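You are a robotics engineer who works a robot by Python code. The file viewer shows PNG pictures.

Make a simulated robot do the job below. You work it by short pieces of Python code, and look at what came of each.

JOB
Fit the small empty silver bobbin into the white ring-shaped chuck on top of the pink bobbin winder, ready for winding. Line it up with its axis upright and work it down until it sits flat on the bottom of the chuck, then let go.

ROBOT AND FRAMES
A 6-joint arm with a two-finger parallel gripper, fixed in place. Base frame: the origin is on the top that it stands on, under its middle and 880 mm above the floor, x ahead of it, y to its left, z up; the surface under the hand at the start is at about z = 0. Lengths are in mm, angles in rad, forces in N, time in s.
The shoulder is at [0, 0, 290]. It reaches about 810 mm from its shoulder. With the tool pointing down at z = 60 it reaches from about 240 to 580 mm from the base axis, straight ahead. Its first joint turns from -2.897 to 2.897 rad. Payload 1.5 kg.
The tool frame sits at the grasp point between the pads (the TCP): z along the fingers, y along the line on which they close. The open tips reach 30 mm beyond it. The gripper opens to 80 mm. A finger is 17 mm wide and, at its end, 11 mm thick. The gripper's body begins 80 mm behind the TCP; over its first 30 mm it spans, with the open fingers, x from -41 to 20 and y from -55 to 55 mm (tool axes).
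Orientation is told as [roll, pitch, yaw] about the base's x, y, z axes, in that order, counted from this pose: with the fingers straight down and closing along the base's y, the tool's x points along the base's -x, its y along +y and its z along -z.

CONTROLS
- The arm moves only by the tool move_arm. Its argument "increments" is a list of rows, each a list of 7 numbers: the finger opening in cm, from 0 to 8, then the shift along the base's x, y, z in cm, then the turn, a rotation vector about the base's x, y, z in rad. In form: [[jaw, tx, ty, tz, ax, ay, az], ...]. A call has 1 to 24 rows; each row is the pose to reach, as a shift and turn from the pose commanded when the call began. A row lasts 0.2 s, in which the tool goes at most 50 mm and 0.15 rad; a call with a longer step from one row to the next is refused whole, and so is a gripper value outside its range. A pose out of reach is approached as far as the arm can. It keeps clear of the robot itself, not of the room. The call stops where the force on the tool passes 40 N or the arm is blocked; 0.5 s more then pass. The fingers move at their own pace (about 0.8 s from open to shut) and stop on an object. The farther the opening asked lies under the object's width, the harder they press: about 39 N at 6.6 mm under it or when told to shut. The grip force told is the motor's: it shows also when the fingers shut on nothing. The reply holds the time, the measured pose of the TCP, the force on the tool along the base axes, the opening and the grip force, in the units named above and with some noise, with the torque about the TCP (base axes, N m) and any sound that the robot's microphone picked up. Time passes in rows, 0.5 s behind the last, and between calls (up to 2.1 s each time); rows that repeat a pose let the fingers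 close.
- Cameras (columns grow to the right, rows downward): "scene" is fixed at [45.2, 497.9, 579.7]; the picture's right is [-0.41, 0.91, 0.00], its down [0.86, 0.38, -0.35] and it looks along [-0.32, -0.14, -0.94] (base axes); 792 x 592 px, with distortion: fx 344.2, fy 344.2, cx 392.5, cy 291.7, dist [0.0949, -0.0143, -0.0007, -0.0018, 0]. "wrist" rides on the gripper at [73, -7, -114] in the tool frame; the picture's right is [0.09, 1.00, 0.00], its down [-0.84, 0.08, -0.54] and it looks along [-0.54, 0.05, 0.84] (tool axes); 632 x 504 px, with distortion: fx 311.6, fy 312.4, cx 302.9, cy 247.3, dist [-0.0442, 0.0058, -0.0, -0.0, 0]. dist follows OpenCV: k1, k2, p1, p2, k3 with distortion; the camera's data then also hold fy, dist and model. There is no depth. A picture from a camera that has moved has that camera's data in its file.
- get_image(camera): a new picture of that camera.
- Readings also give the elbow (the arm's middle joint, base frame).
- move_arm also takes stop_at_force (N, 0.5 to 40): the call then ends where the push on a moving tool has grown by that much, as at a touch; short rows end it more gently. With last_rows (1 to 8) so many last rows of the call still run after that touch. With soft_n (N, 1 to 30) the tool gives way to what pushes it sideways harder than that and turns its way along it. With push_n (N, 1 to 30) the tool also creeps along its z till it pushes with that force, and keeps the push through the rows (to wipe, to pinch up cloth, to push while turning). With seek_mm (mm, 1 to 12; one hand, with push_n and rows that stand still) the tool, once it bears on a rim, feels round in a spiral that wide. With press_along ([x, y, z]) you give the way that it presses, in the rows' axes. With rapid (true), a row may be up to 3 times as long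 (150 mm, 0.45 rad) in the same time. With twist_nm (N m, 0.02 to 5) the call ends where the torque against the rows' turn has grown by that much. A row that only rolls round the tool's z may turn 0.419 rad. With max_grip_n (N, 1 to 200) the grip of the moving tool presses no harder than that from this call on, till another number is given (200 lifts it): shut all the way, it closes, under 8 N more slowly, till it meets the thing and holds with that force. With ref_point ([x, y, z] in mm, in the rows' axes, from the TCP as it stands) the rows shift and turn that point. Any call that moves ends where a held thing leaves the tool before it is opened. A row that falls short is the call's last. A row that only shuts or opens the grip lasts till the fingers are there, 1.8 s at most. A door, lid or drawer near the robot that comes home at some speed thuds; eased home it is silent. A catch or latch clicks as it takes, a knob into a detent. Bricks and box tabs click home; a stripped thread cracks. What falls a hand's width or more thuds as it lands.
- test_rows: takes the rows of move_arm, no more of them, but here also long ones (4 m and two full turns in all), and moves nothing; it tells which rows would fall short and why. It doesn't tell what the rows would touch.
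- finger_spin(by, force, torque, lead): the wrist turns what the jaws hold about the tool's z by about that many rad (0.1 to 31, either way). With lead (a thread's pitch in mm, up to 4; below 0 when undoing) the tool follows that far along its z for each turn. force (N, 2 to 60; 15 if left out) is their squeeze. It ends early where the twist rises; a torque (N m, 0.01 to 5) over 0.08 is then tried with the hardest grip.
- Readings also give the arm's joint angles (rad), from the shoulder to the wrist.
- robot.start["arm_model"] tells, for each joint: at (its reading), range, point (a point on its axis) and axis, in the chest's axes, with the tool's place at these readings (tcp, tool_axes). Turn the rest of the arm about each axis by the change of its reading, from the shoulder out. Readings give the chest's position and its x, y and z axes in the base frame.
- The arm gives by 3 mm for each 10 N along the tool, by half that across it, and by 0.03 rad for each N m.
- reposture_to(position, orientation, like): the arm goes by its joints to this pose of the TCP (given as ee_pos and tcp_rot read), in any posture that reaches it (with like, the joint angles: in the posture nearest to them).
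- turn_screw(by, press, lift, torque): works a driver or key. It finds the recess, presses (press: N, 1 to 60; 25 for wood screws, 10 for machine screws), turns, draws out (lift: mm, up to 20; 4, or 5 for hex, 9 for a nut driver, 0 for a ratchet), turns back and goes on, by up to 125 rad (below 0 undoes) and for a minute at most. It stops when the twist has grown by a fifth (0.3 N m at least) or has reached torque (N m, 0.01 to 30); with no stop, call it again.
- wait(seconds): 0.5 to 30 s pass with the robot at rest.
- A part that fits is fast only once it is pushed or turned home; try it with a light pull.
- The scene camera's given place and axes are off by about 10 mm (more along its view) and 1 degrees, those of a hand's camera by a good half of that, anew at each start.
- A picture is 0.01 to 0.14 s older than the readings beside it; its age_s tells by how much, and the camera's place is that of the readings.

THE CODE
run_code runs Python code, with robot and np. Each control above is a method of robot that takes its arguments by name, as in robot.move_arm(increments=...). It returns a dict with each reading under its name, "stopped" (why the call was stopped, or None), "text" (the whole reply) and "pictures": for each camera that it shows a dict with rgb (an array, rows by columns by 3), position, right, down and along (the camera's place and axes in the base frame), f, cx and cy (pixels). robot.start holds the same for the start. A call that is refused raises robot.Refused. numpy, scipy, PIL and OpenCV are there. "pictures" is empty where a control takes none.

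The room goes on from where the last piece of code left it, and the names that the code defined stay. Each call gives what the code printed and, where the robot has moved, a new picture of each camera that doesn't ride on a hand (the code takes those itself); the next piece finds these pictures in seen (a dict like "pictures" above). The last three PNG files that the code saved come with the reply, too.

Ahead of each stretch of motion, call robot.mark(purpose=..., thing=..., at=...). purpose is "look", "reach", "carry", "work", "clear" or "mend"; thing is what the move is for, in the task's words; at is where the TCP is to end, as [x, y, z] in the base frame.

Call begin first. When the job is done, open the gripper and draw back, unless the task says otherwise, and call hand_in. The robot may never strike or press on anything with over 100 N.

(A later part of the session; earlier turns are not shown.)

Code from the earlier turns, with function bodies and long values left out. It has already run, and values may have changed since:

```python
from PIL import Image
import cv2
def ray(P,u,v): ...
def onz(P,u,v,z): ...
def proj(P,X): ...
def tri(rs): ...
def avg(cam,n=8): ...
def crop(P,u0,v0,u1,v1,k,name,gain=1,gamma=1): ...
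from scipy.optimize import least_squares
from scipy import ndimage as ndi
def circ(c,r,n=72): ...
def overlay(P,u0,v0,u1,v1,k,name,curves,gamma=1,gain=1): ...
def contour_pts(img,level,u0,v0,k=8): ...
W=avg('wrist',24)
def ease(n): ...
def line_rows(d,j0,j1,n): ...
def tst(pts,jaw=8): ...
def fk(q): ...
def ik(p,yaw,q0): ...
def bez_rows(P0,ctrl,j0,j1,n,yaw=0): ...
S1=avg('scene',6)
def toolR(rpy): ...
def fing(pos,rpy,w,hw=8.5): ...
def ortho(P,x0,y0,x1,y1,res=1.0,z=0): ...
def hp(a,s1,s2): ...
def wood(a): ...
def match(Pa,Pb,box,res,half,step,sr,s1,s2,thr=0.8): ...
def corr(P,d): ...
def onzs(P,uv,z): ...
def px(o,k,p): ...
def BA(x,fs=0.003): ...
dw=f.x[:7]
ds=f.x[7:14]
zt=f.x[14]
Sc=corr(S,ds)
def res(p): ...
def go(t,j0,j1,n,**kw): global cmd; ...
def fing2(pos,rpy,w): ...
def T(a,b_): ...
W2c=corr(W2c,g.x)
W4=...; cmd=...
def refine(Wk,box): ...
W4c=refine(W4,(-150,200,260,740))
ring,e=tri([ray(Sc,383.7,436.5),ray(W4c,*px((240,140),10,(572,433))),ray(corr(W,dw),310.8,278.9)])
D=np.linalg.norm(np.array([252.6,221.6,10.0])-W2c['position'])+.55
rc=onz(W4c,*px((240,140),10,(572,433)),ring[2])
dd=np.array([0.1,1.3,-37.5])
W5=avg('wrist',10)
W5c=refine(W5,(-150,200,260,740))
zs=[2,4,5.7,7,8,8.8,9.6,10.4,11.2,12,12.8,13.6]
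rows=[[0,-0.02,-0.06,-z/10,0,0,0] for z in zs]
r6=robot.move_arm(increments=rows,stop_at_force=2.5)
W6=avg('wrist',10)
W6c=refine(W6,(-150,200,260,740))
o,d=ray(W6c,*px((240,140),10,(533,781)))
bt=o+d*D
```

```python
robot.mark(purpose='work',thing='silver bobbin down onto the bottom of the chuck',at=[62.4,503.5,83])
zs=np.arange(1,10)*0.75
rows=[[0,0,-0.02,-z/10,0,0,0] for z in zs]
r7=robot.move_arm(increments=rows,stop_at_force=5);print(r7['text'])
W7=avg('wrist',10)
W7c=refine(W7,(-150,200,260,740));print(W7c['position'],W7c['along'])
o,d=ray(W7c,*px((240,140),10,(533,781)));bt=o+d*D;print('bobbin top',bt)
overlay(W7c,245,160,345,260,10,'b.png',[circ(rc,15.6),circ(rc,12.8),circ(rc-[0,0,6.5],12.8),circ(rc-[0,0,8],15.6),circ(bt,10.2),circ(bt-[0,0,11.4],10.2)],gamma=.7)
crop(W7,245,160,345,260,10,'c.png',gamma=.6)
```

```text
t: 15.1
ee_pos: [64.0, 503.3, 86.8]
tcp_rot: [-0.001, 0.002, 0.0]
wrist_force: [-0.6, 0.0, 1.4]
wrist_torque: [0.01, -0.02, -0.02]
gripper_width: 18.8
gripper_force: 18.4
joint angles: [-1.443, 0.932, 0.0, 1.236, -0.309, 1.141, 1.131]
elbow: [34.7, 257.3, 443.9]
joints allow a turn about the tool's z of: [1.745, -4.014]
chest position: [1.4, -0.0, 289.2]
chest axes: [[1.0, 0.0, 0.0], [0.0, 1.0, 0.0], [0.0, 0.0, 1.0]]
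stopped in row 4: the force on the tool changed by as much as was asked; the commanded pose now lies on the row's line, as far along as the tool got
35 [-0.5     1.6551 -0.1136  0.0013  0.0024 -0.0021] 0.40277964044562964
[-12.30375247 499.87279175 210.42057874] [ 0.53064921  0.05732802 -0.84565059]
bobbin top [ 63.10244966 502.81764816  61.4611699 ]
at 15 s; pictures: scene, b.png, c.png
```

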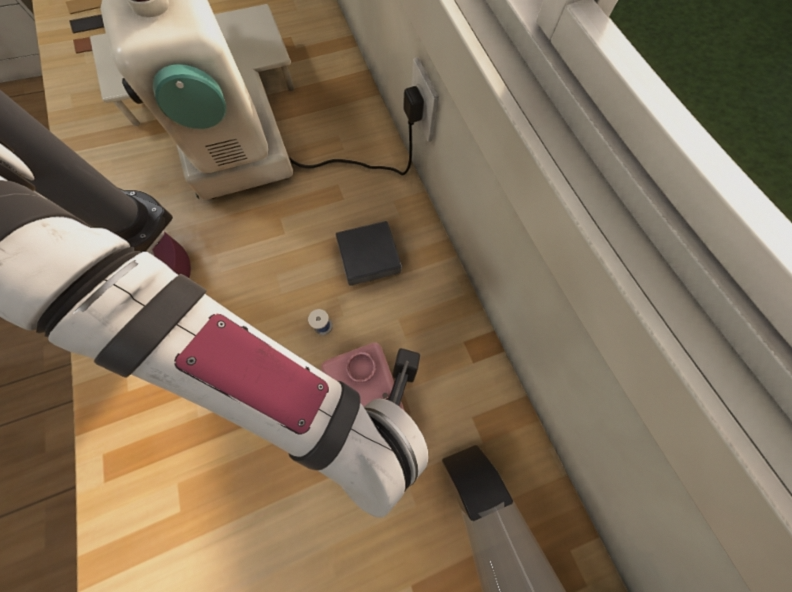

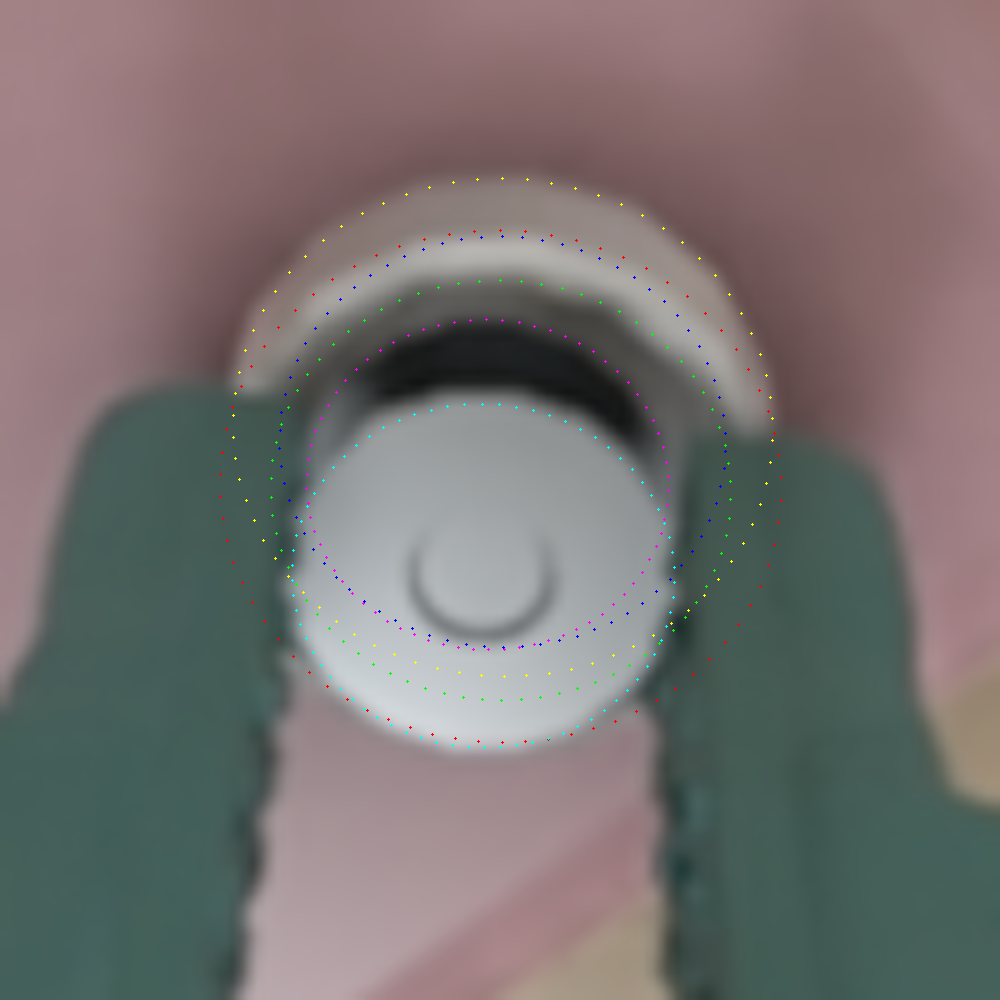

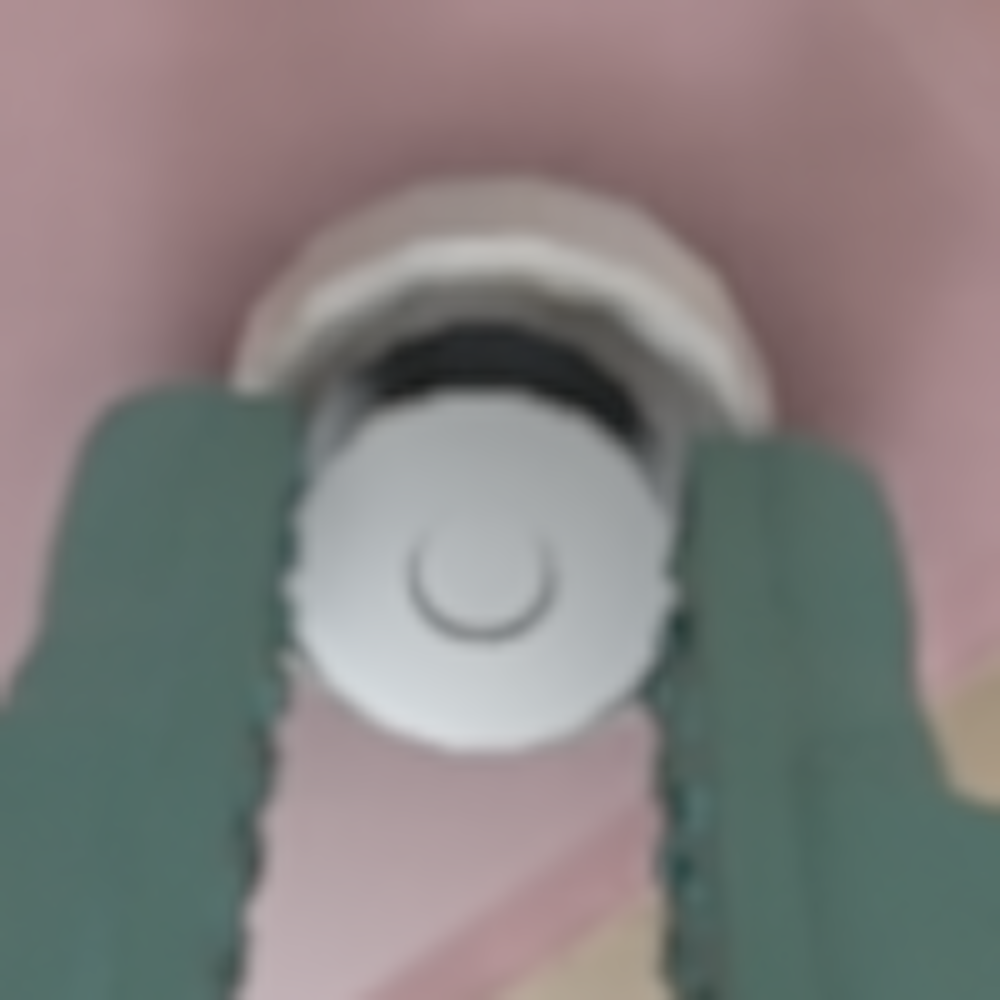

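```python
def enh(P,u0,v0,u1,v1,k,lo,hi,sh=1.0):
    a=P['frgb'][v0:v1,u0:u1].astype(np.float32)
    a=a+sh*(a-cv2.GaussianBlur(a,(0,0),1.2))
    return np.clip((cv2.resize(a,None,fx=k,fy=k,interpolation=cv2.INTER_CUBIC)-lo)*255/(hi-lo),0,255).astype(np.uint8)
Image.fromarray(enh(W4,267,150,327,210,17,70,180)).save('b.png')
Image.fromarray(enh(W6,260,170,330,245,14,10,150)).save('c.png')
# winder top height by plane sweep on GO button and pink ring
Wc=corr(W,dw)
for nm,box,zs in (('GO',(40,428,66,454),np.arange(42,58,1.)),('chuck',(42,483,62,523),np.arange(44,62,1.)),('pinkring',(-45,400,20,465),np.arange(44,62,1.))):
    for Pn,P in (('W',Wc),('W4',W4c),('W6',W6c)):
        sc=[]
        for z in zs:
            a=ortho(Sc,*box,.5,z)[...,1];b_=ortho(P,*box,.5,z)[...,1]
            a=cv2.GaussianBlur(a,(0,0),1)-cv2.GaussianBlur(a,(0,0),5);b_=cv2.GaussianBlur(b_,(0,0),1.5)-cv2.GaussianBlur(b_,(0,0),5)
            sc.append(np.corrcoef(a.ravel(),b_.ravel())[0,1])
        print(nm,Pn,zs[np.argmax(sc)],round(max(sc),2))
A=np.vstack([np.hstack([ortho(P,40,481,85,526,.09,52.5) for P in (Sc,Wc)]),np.hstack([ortho(P,40,481,85,526,.09,52.5) for P in (W4c,W6c)])])
Image.fromarray(np.clip((A-30)*1.6,0,255).astype(np.uint8)).save('d.png')
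```

```text
GO W 47.0 0.29
GO W4 50.0 0.76
GO W6 50.0 0.69
chuck W 54.0 0.46
chuck W4 50.0 0.78
chuck W6 48.0 0.47
pinkring W 56.0 0.43
pinkring W4 53.0 0.64
pinkring W6 53.0 0.5
at 15 s; pictures: b.png, c.png, d.png
```

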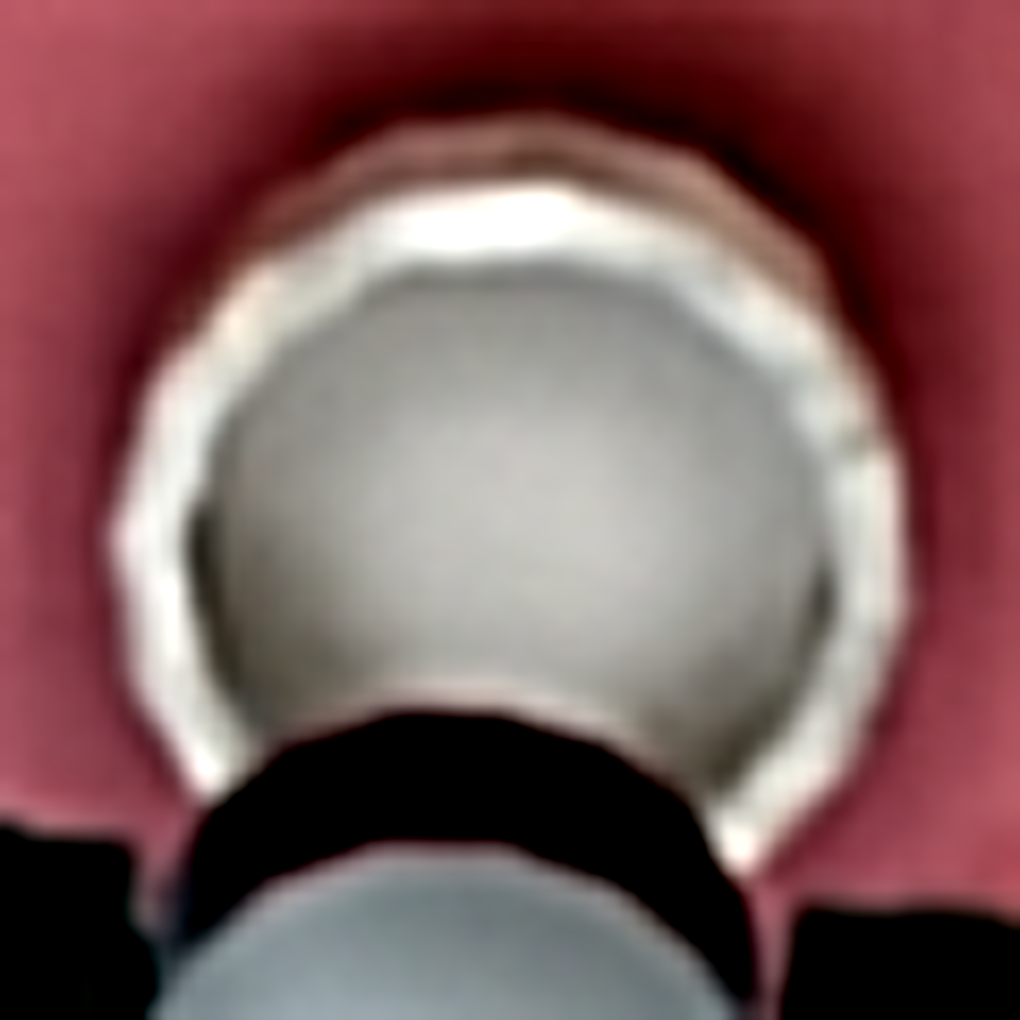

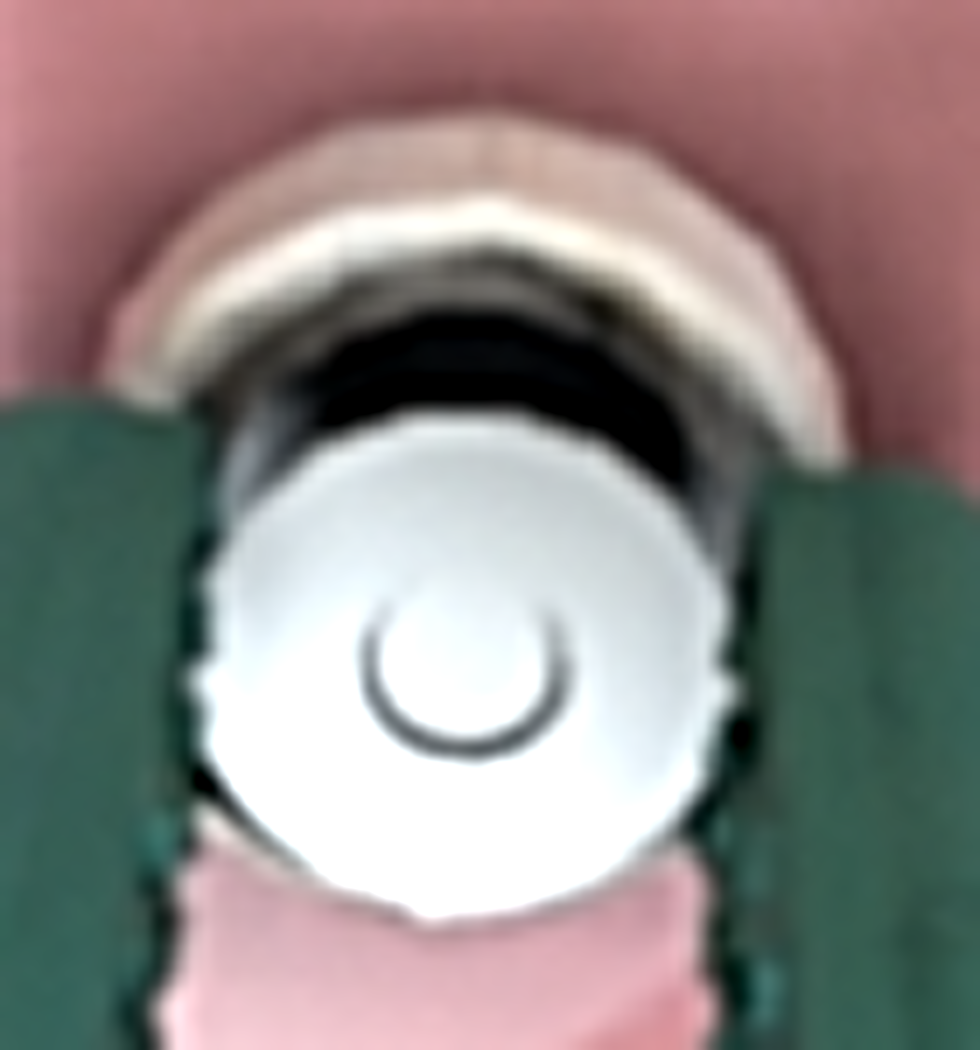

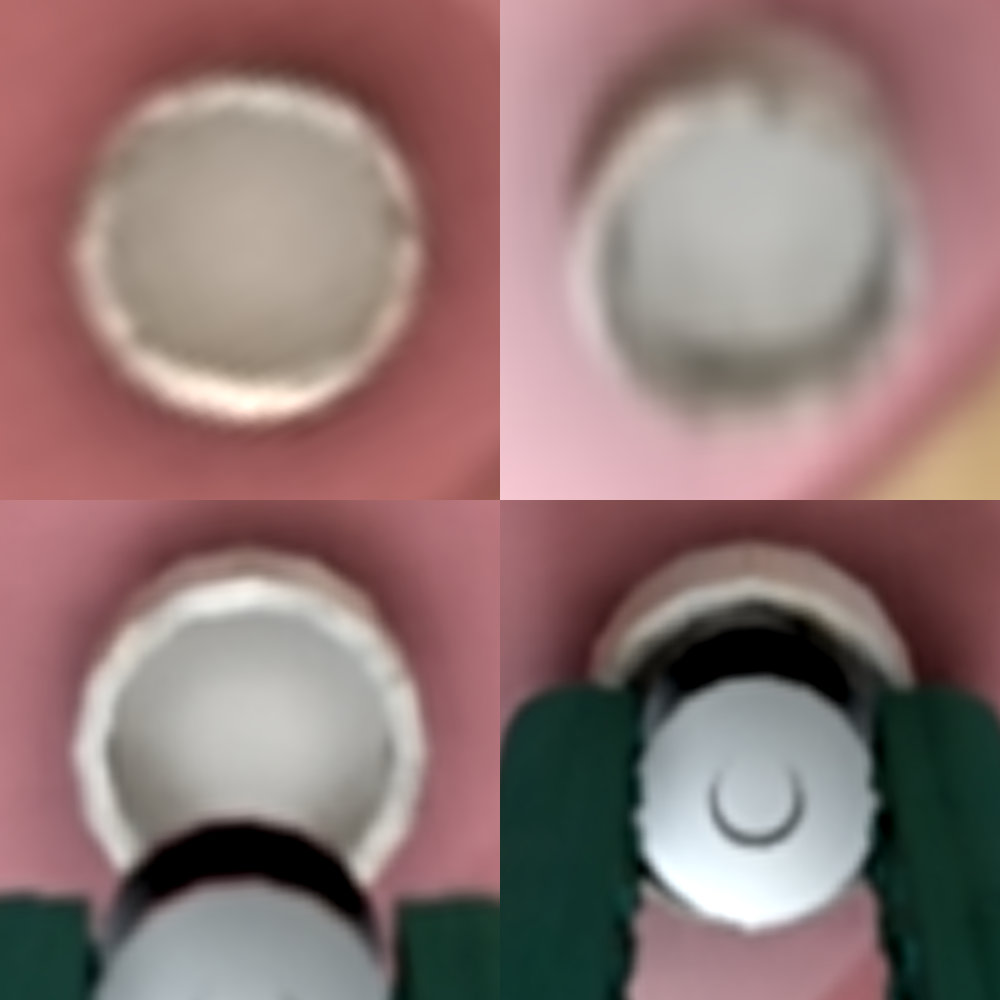

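```python
robot.mark(purpose='work',thing='silver bobbin pressed flat on the bottom of the chuck',at=[63,503.3,86])
r8=robot.move_arm(increments=[[0,0,0,0,0,0,0]]*6,push_n=14);print(r8['text'])
W8=avg('wrist',10)
W8c=refine(W8,(-150,200,260,740));print(W8c['position'],W8c['along'])
o,d=ray(W8c,*px((240,140),10,(533,781)));bt=o+d*D;print('bobbin top',bt)
rc2=np.array([62.4,503.5,53.7])
overlay(W8c,245,160,345,260,10,'b.png',[circ(rc2,15.6),circ(rc2,12.8),circ(rc2-[0,0,9],15.6),circ(bt,10.2),circ(bt-[0,0,11.4],10.2)],gamma=.7)
crop(W8,245,160,345,260,10,'c.png',gamma=.6)
```

```text
t: 16.4
ee_pos: [65.2, 503.8, 85.2]
tcp_rot: [0.004, 0.005, -0.001]
wrist_force: [-1.6, 0.4, 13.1]
mean force: [-1.11, -0.6, 11.75]
wrist_torque: [-0.05, 0.03, 0.0]
gripper_width: 18.8
gripper_force: 18.7
joint angles: [-1.442, 0.934, 0.0, 1.237, -0.304, 1.133, 1.131]
elbow: [34.8, 259.2, 444.8]
joints allow a turn about the tool's z of: [1.745, -4.014]
chest position: [1.4, -0.0, 289.2]
chest axes: [[1.0, 0.0, 0.0], [0.0, 1.0, 0.0002], [0.0, -0.0002, 1.0]]
32 [ 0.0082  0.7514 -1.2461 -0.0004 -0.0001 -0.0013] 0.44430255209480407
[-11.79505725 499.99373117 208.92165042] [ 0.52998835  0.05986575 -0.84588915]
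bobbin top [ 63.49474623 503.38557971  59.91287942]
at 16 s; pictures: scene, b.png, c.png
```

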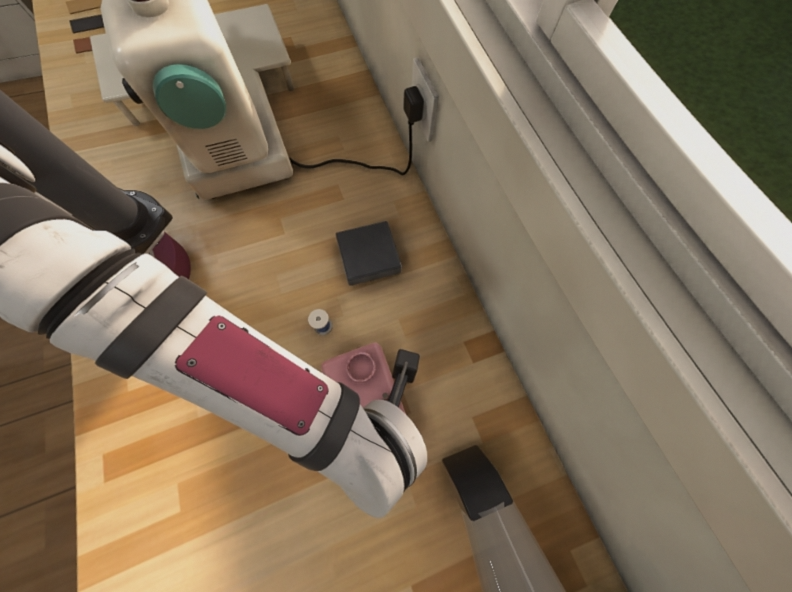

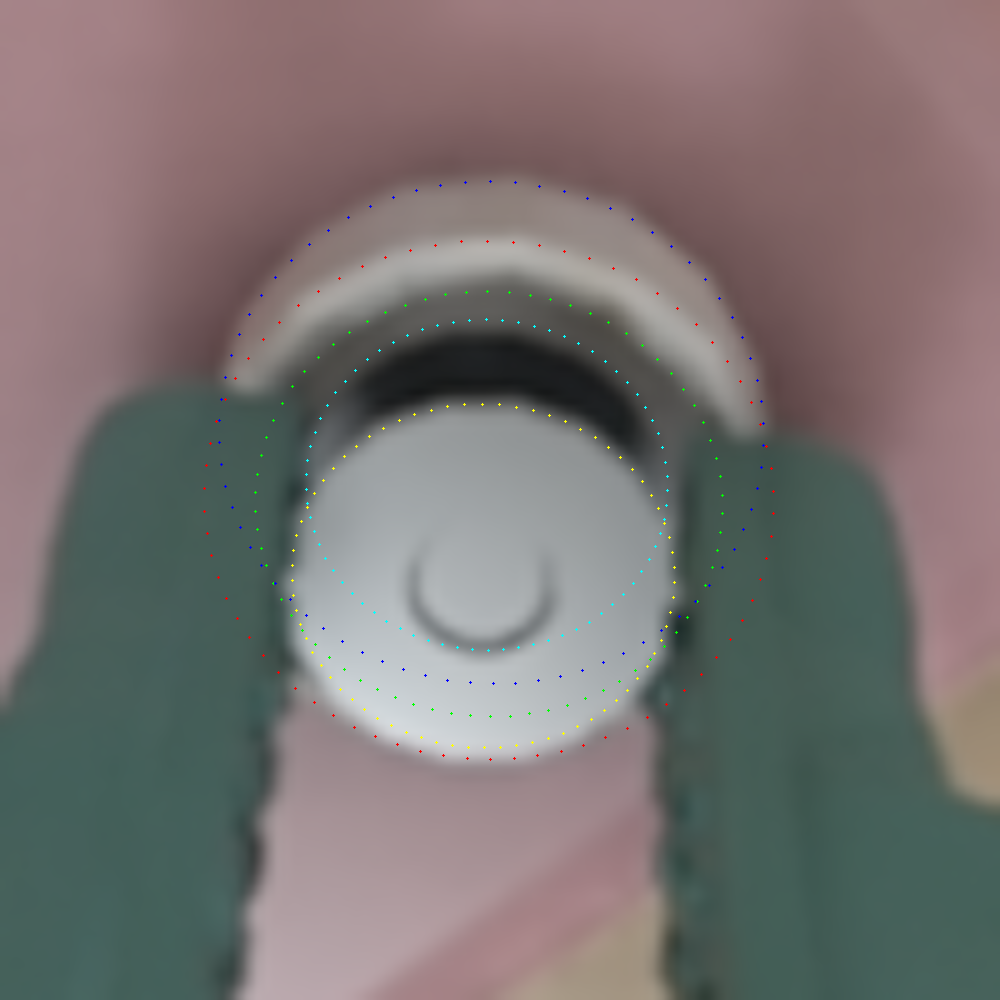

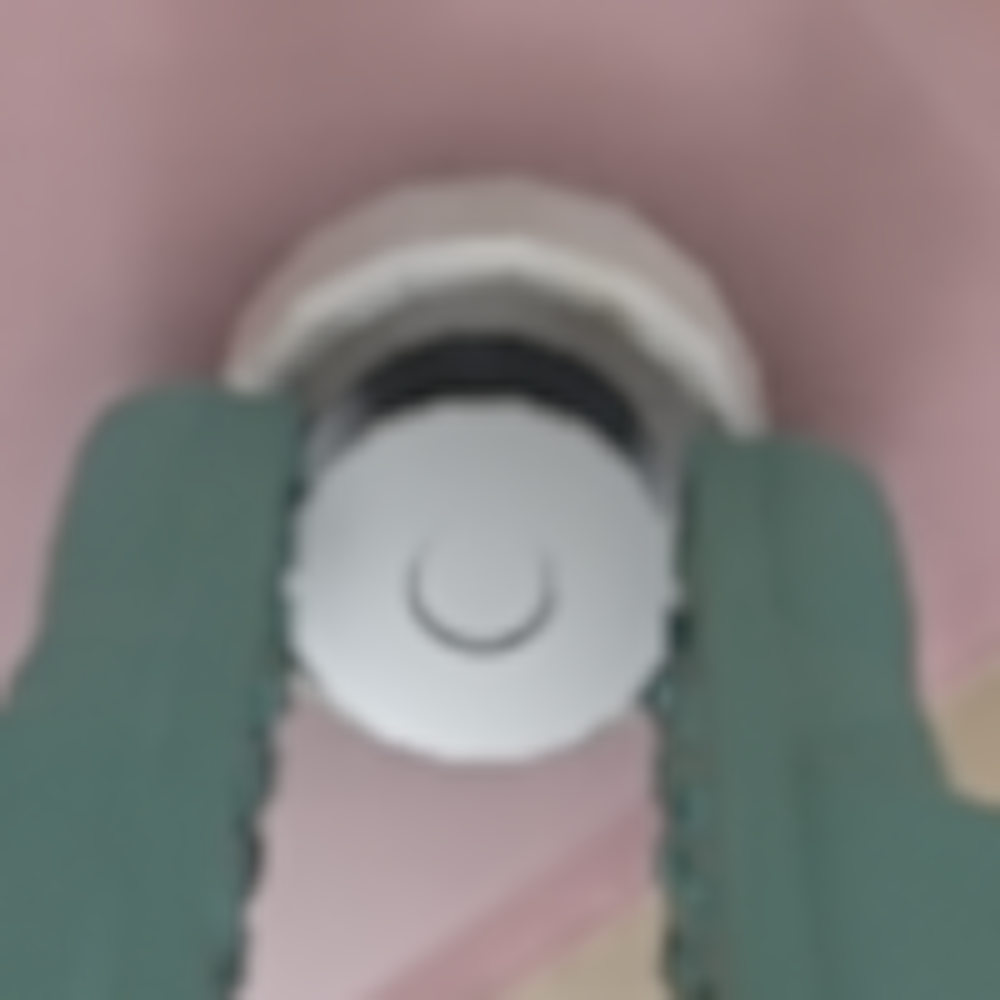

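```python
def setup(P,u0,v0,u1,v1,k=5):
    U,V=np.meshgrid((np.arange((u1-u0)*k)+.5)/k-.5+u0,(np.arange((v1-v0)*k)+.5)/k-.5+v0)
    uv=np.c_[U.ravel(),V.ravel()]
    A=onzs(P,uv,50)[:,:2].reshape(*U.shape,2);B=onzs(P,uv,51)[:,:2].reshape(*U.shape,2)-A
    return dict(A=A,B=B,k=k,img=P['frgb'][v0:v1,u0:u1],box=(u0,v0,u1,v1))
VS=[setup(Sc,366,419,402,455),setup(Wc,293,260,329,296),setup(W4c,268,150,326,208,3)]
def rend(V,cx,cy,zr,ro,ri,H,dep,sg):
    def at(z): return V['A']+V['B']*(z-50)-[cx,cy]
    def ins(z,r): return 1/(1+np.exp(np.clip((np.linalg.norm(at(z),axis=2)-r)/.08,-40,40)))
    o=ins(zr,ro);i=ins(zr,ri);fl=i*ins(zr-dep,ri)
    ow=np.max([ins(zr-H*s,ro) for s in (0,.25,.5,.75,1)],axis=0)
    q=at(zr);th=np.arctan2(q[...,1],q[...,0]);qf=at(zr-dep)/ri;rf=(qf**2).sum(2)
    qp=at(zr-H);rp=np.exp(-np.clip(np.linalg.norm(qp,axis=2)-ro,0,None)/5)
    F=[np.ones_like(th),np.cos(th),np.sin(th),np.cos(2*th),np.sin(2*th)]
    Bs=[(o-i)*f_ for f_ in F]+[(i-fl)*f_ for f_ in F[:3]]+[(ow-o)*f_ for f_ in F[:3]]+[fl,fl*rf,fl*qf[...,0],fl*qf[...,1]]+[(1-ow)*f_ for f_ in F]+[(1-ow)*rp*f_ for f_ in F[:3]]
    k=V['k'];h_,w_=V['img'].shape[:2]
    return np.stack([cv2.resize(cv2.GaussianBlur(b_,(0,0),sg*k),(w_,h_),interpolation=cv2.INTER_AREA) for b_ in Bs],-1)
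for n,V in enumerate(VS):
    k=V['k'];rr_=np.linalg.norm(V['A'][k//2::k,k//2::k]-[62.4,503.4],axis=2)
    m=rr_<21
    if n==2:
        bad=(V['img'][...,0]<85);bad[:25]=False;bad=np.maximum.accumulate(bad,axis=0)
        m&=~ndi.binary_dilation(bad,iterations=3)
    V['m']=m
def rs(p,dep):
    out=[]
    for n,V in enumerate(VS):
        off=[(0,0),p[9:11],p[11:13]][n]
        Bm=rend(V,p[0]+off[0],p[1]+off[1],p[2],p[3],p[4],p[5],dep,p[6+n])[V['m']];y_=V['img'][V['m']]
        co=np.linalg.solve(Bm.T@Bm+1e-3*np.eye(Bm.shape[1]),Bm.T@(y_-120))
        out.append((Bm@co-(y_-120)).ravel()/6)
        V['wall']=(co[5]+co[6]+120).round()
    return np.concatenate(out+[p[9:13]/.3])
p=np.array([62.4,503.4,53.7,15.6,13,9,.6,.7,.7,0,0,0,0])
for dep in (2.5,3.5,4.5,5.5,6.5,7.5):
    g=least_squares(rs,p,args=(dep,),diff_step=None,max_nfev=15);print(dep,round(g.cost,1),g.x.round(2),'floor',round(g.x[2]-dep,1),VS[1]['wall'],VS[2]['wall'])
```

```text
2.5 2670.4 [ 62.05 503.41  54.96  15.46  12.62   9.44   0.56   0.7    0.77  -0.42  -0.45  -0.25   0.01] floor 52.5 [98. 92. 83.] [100.  92.  82.]
3.5 2655.0 [ 62.06 503.41  54.91  15.46  12.63   9.44   0.55   0.69   0.78  -0.51  -0.36  -0.24   0.01] floor 51.4 [99. 94. 86.] [101.  95.  87.]
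4.5 2639.3 [ 62.07 503.42  54.87  15.47  12.65   9.46   0.55   0.66   0.78  -0.46  -0.34  -0.23   0.01] floor 50.4 [102.  98.  90.] [101.  96.  88.]
5.5 2633.0 [ 62.08 503.42  54.82  15.47  12.68   9.5    0.54   0.62   0.78  -0.29  -0.37  -0.21   0.01] floor 49.3 [105. 100.  93.] [100.  96.  88.]
6.5 2645.8 [ 62.08 503.42  54.71  15.48  12.71   9.55   0.54   0.62   0.78  -0.03  -0.41  -0.16   0.02] floor 48.2 [107. 103.  96.] [100.  95.  88.]
7.5 2682.7 [ 62.09 503.42  54.66  15.49  12.73   9.6    0.54   0.65   0.79   0.27  -0.53  -0.14   0.02] floor 47.2 [108. 104.  97.] [99. 95. 88.]
at 16 s; pictures: none, as the robot has not moved
```

```python
robot.mark(purpose='clear',thing='silver bobbin seated in the chuck',at=[63,503,170])
r9=robot.move_arm(increments=[[0,0,0,0.32,0,0,0]]);print(r9['text'])
W9=avg('wrist',6)
W9c=refine(W9,(-150,200,260,740));print(W9c['position'])
crop(W9,245,160,345,260,10,'c.png',gamma=.6)
```

```text
t: 16.9
ee_pos: [65.1, 504.0, 85.3]
tcp_rot: [-0.001, 0.002, 0.001]
wrist_force: [-0.7, 0.0, 1.9]
wrist_torque: [0.02, 0.01, 0.03]
gripper_width: 18.8
gripper_force: 18.5
joint angles: [-1.443, 0.937, 0.0, 1.232, -0.307, 1.14, 1.131]
elbow: [34.8, 259.2, 444.8]
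joints allow a turn about the tool's z of: [1.745, -4.014]
chest position: [1.4, -0.0, 289.2]
chest axes: [[1.0, 0.0, 0.0], [0.0, 1.0, 0.0], [0.0, 0.0, 1.0]]
32 [ 0.548   1.1543 -0.777  -0.0006  0.0005 -0.0009] 0.39405083608865965
[-11.96349821 500.52583443 209.02950483]
at 17 s; pictures: scene, c.png
```

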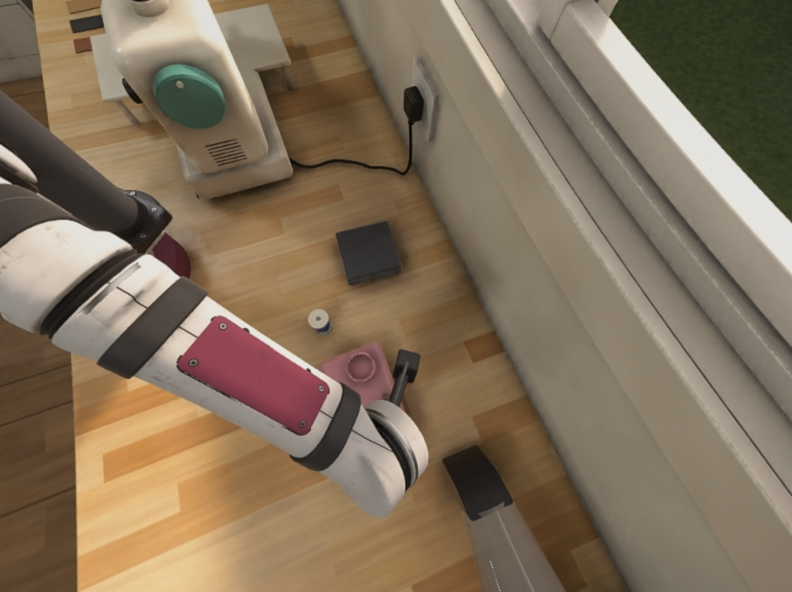

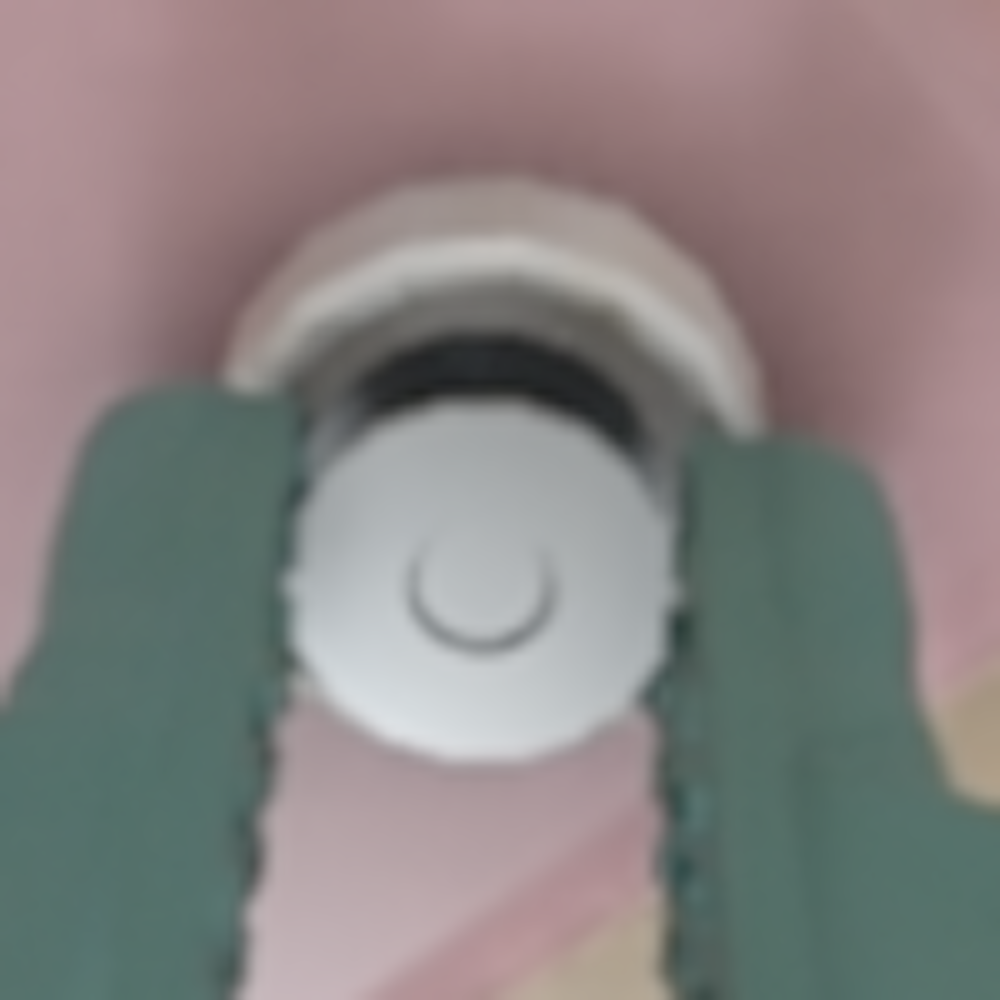

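```python
up=bez_rows([0,0,0],[[0,0,50],[0,0,95],[-85,-5,105]],3.6,8,9)
for q in up: q[3]+=0.04
rows=[[0,0,0,0.04,0,0,0],[3.6,0,0,0.04,0,0,0]]+up
tx=robot.test_rows(increments=rows)['text'];print(tx)
if 'every row' in tx:
    robot.mark(purpose='clear',thing='silver bobbin seated in the chuck',at=[-21,498,190])
    r10=robot.move_arm(increments=rows);print(r10['text'])
    W10=avg('wrist',12);S10=avg('scene',10)
    W10c=refine(W10,(-200,200,260,740))
    rc2=np.array([62.08,503.42,54.8]);bb=np.array([63.4,503.3,50.])
    cv=[circ(rc2,15.5),circ(rc2,12.7),circ(bb+[0,0,11.4],10.2),circ(bb,10.2)]
    u,v=proj(W10c,rc2)[0].round().astype(int)
    overlay(W10c,u-28,v-28,u+28,v+28,17,'b.png',cv,gamma=.8)
    overlay(corr(S10,ds),360,412,408,460,18,'c.png',cv,gamma=.7)
    crop(W10,0,0,632,504,2,'w.png')
```

```text
would fall short: row 6, 7, 8, 9, 10, 11 (row 6: the arm would meet the robot's body; short by 4.0 mm and 0.0 rad; no clear posture reaches the last pose from here; it does with the tool turned by [0.0, 0.524, 0.0] rad about the base axes)
at 17 s; pictures: scene
```

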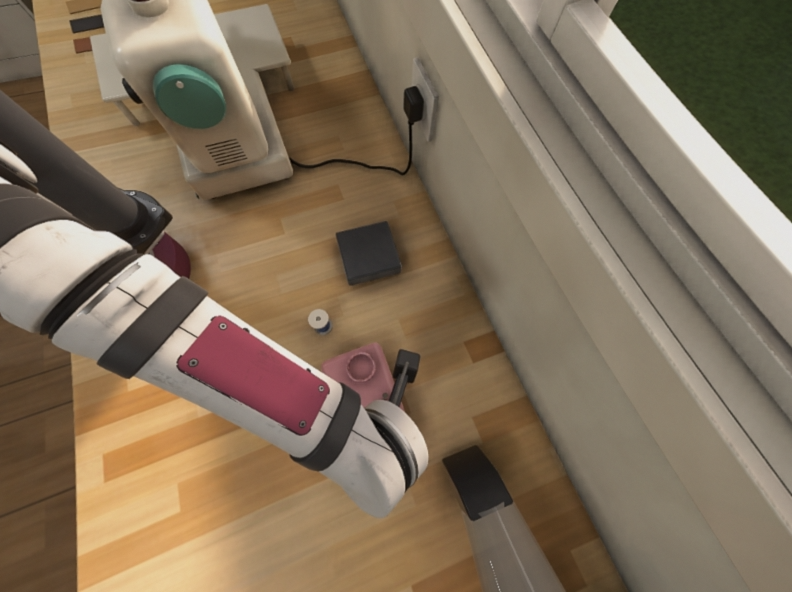

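```python
for ctrl in ([[0,0,35],[-5,-25,80],[-20,-85,100]],[[0,0,30],[0,-35,70],[0,-90,90]],[[0,0,30],[10,-35,70],[30,-90,90]]):
    up=bez_rows([0,0,0],ctrl,3.6,8,8)
    for q in up: q[3]+=0.04
    rows=[[0,0,0,0.04,0,0,0],[3.6,0,0,0.04,0,0,0]]+up
    tx=robot.test_rows(increments=rows)['text'];print(tx)
    if 'every row' in tx: break
print(np.round(rows,2))
if 'every row' in tx:
    robot.mark(purpose='clear',thing='silver bobbin seated in the chuck',at=(np.array([64,503.5,85.5])+ctrl[-1]).tolist())
    r10=robot.move_arm(increments=rows);print(r10['text'])
    W10=avg('wrist',12);S10=avg('scene',10)
    crop(W10,0,0,632,504,2,'w.png')
    W10c=refine(W10,(-200,200,260,740))
    rc2=np.array([62.08,503.42,54.8]);bb=np.array([63.4,503.3,50.])
    cv=[circ(rc2,15.5),circ(rc2,12.7),circ(bb+[0,0,11.4],10.2),circ(bb,10.2)]
    u,v=proj(W10c,rc2)[0].round().astype(int)
    overlay(W10c,u-28,v-28,u+28,v+28,17,'b.png',cv,gamma=.8)
    overlay(corr(S10,ds),360,412,408,460,18,'c.png',cv,gamma=.7)
```

```text
would fall short: row 8, 9, 10 (row 8: the arm would meet the robot's body; short by 12.0 mm and 0.0 rad; no clear posture reaches the last pose from here; it does with the tool turned by [-0.192, 0.192, 0.0] rad about the base axes)
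every row is in reach
[[ 0.    0.    0.    0.04  0.    0.    0.  ]
 [ 3.6   0.    0.    0.04  0.    0.    0.  ]
 [ 3.79  0.   -0.02  0.43  0.    0.    0.  ]
 [ 4.29  0.   -0.25  1.51  0.    0.    0.  ]
 [ 4.99  0.   -1.    3.09  0.    0.    0.  ]
 [ 5.8   0.   -2.44  4.92  0.    0.    0.  ]
 [ 6.61  0.   -4.43  6.64  0.    0.    0.  ]
 [ 7.31  0.   -6.57  7.97  0.    0.    0.  ]
 [ 7.81  0.   -8.3   8.77  0.    0.    0.  ]
 [ 8.    0.   -9.    9.04  0.    0.    0.  ]]
t: 20.1
ee_pos: [63.9, 413.0, 173.6]
tcp_rot: [-0.001, 0.002, 0.002]
wrist_force: [0.1, -0.4, -0.4]
wrist_torque: [0.0, 0.03, 0.03]
gripper_width: 77.7
gripper_force: 0.1
joint angles: [-1.417, 0.51, 0.0, 1.684, -0.298, 1.108, 1.114]
elbow: [25.8, 169.3, 536.1]
joints allow a turn about the tool's z of: [1.745, -4.014]
chest position: [1.4, -0.0, 289.2]
chest axes: [[1.0, 0.0, 0.0], [0.0, 1.0, 0.0], [0.0, 0.0, 1.0]]
65 [-0.4429  2.1511  0.0726  0.      0.0027  0.0017] 0.3224486004782712
at 20 s; pictures: scene, w.png, b.png, c.png
```

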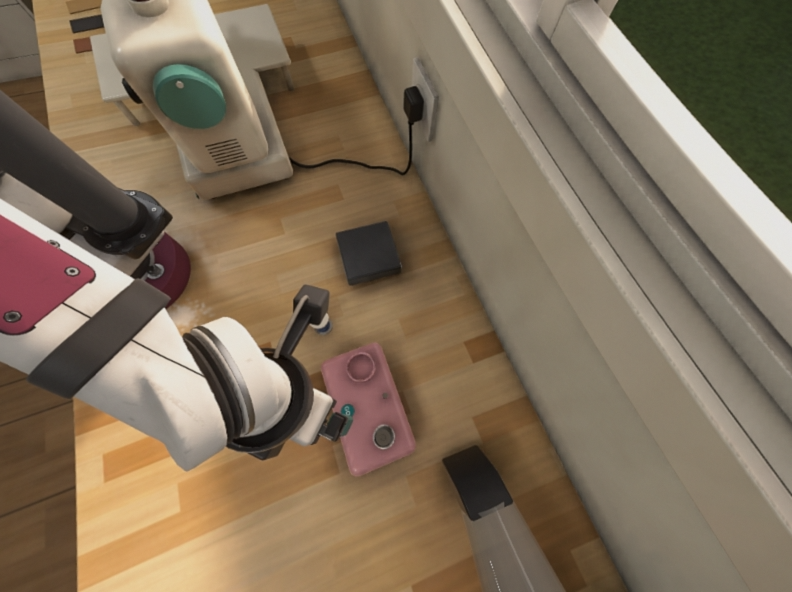

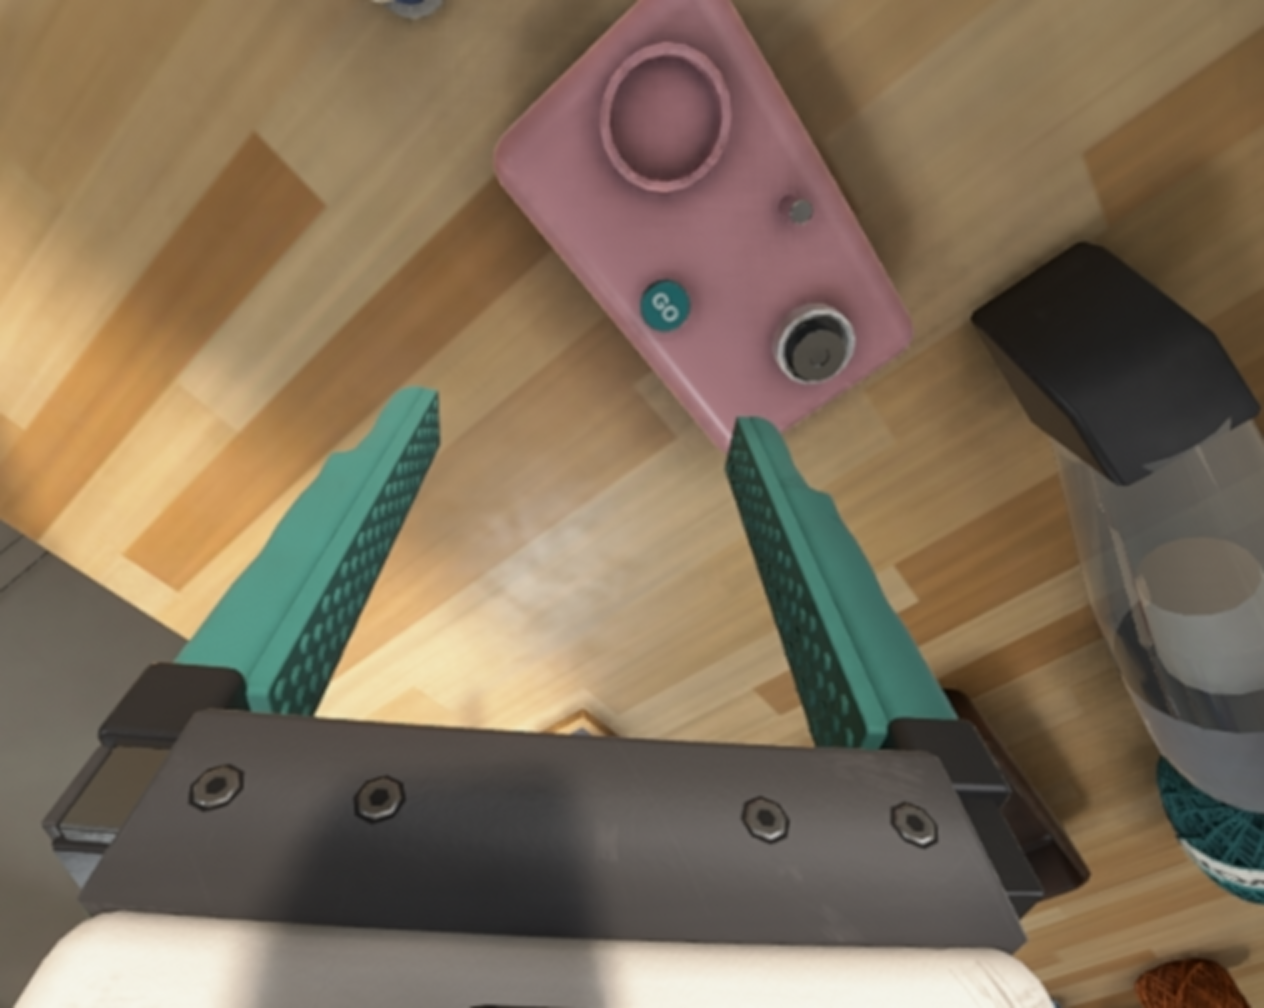

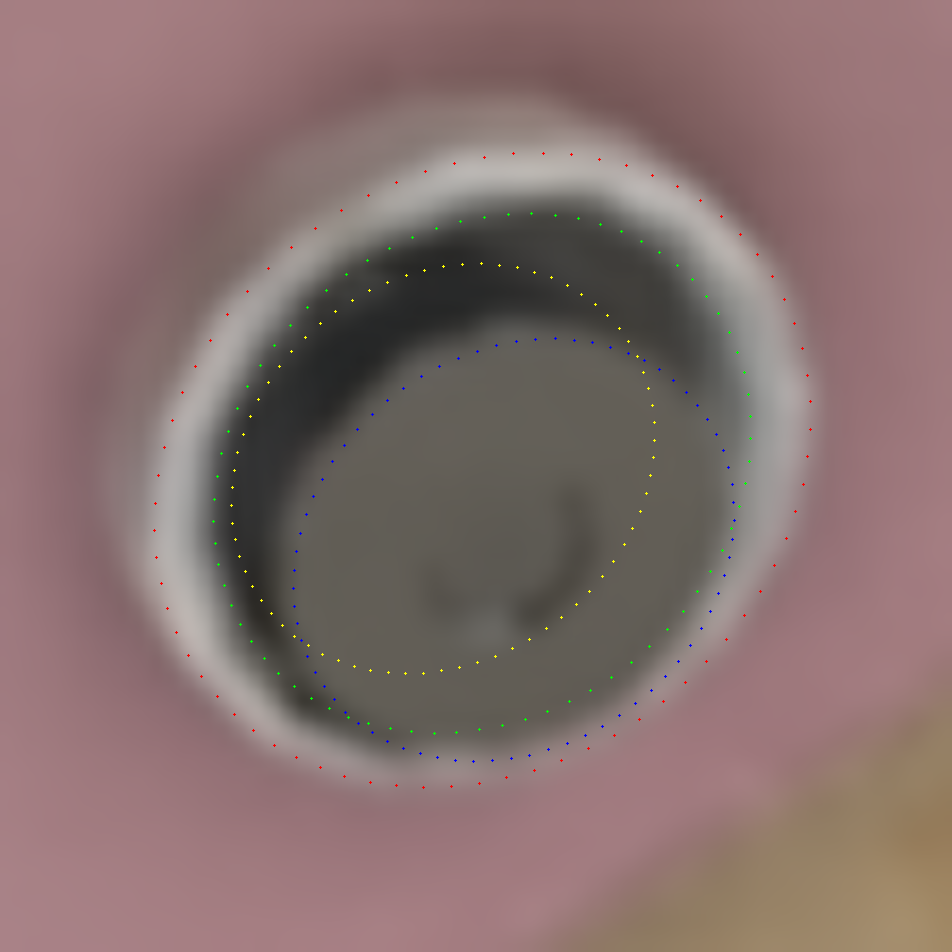

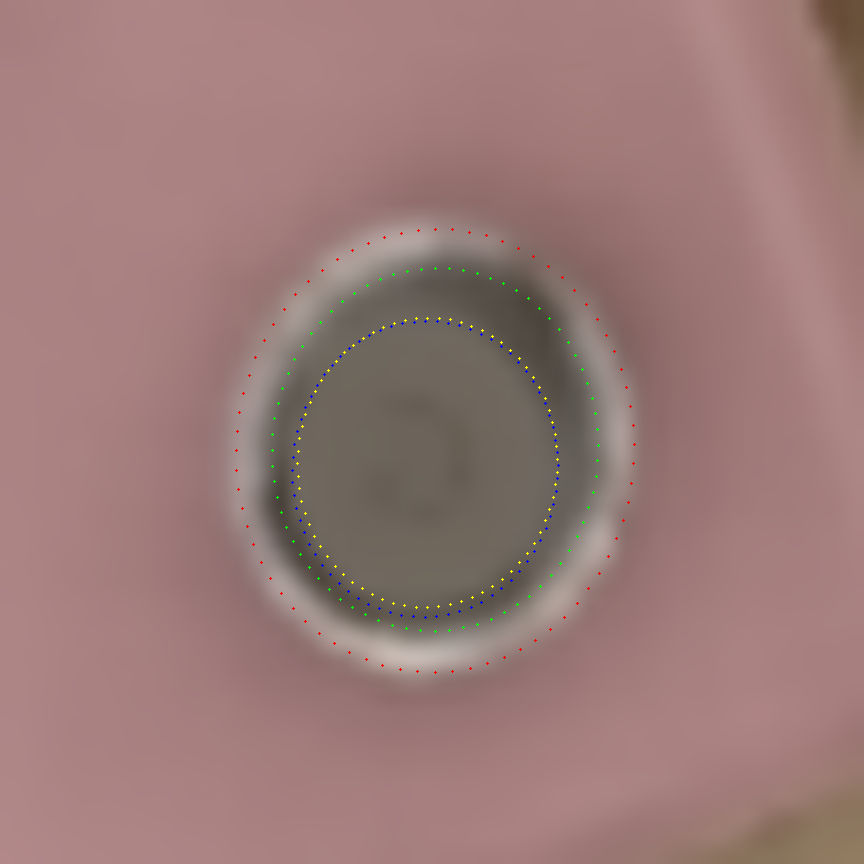

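Request:
hand_in()

```text
Handed in.
```

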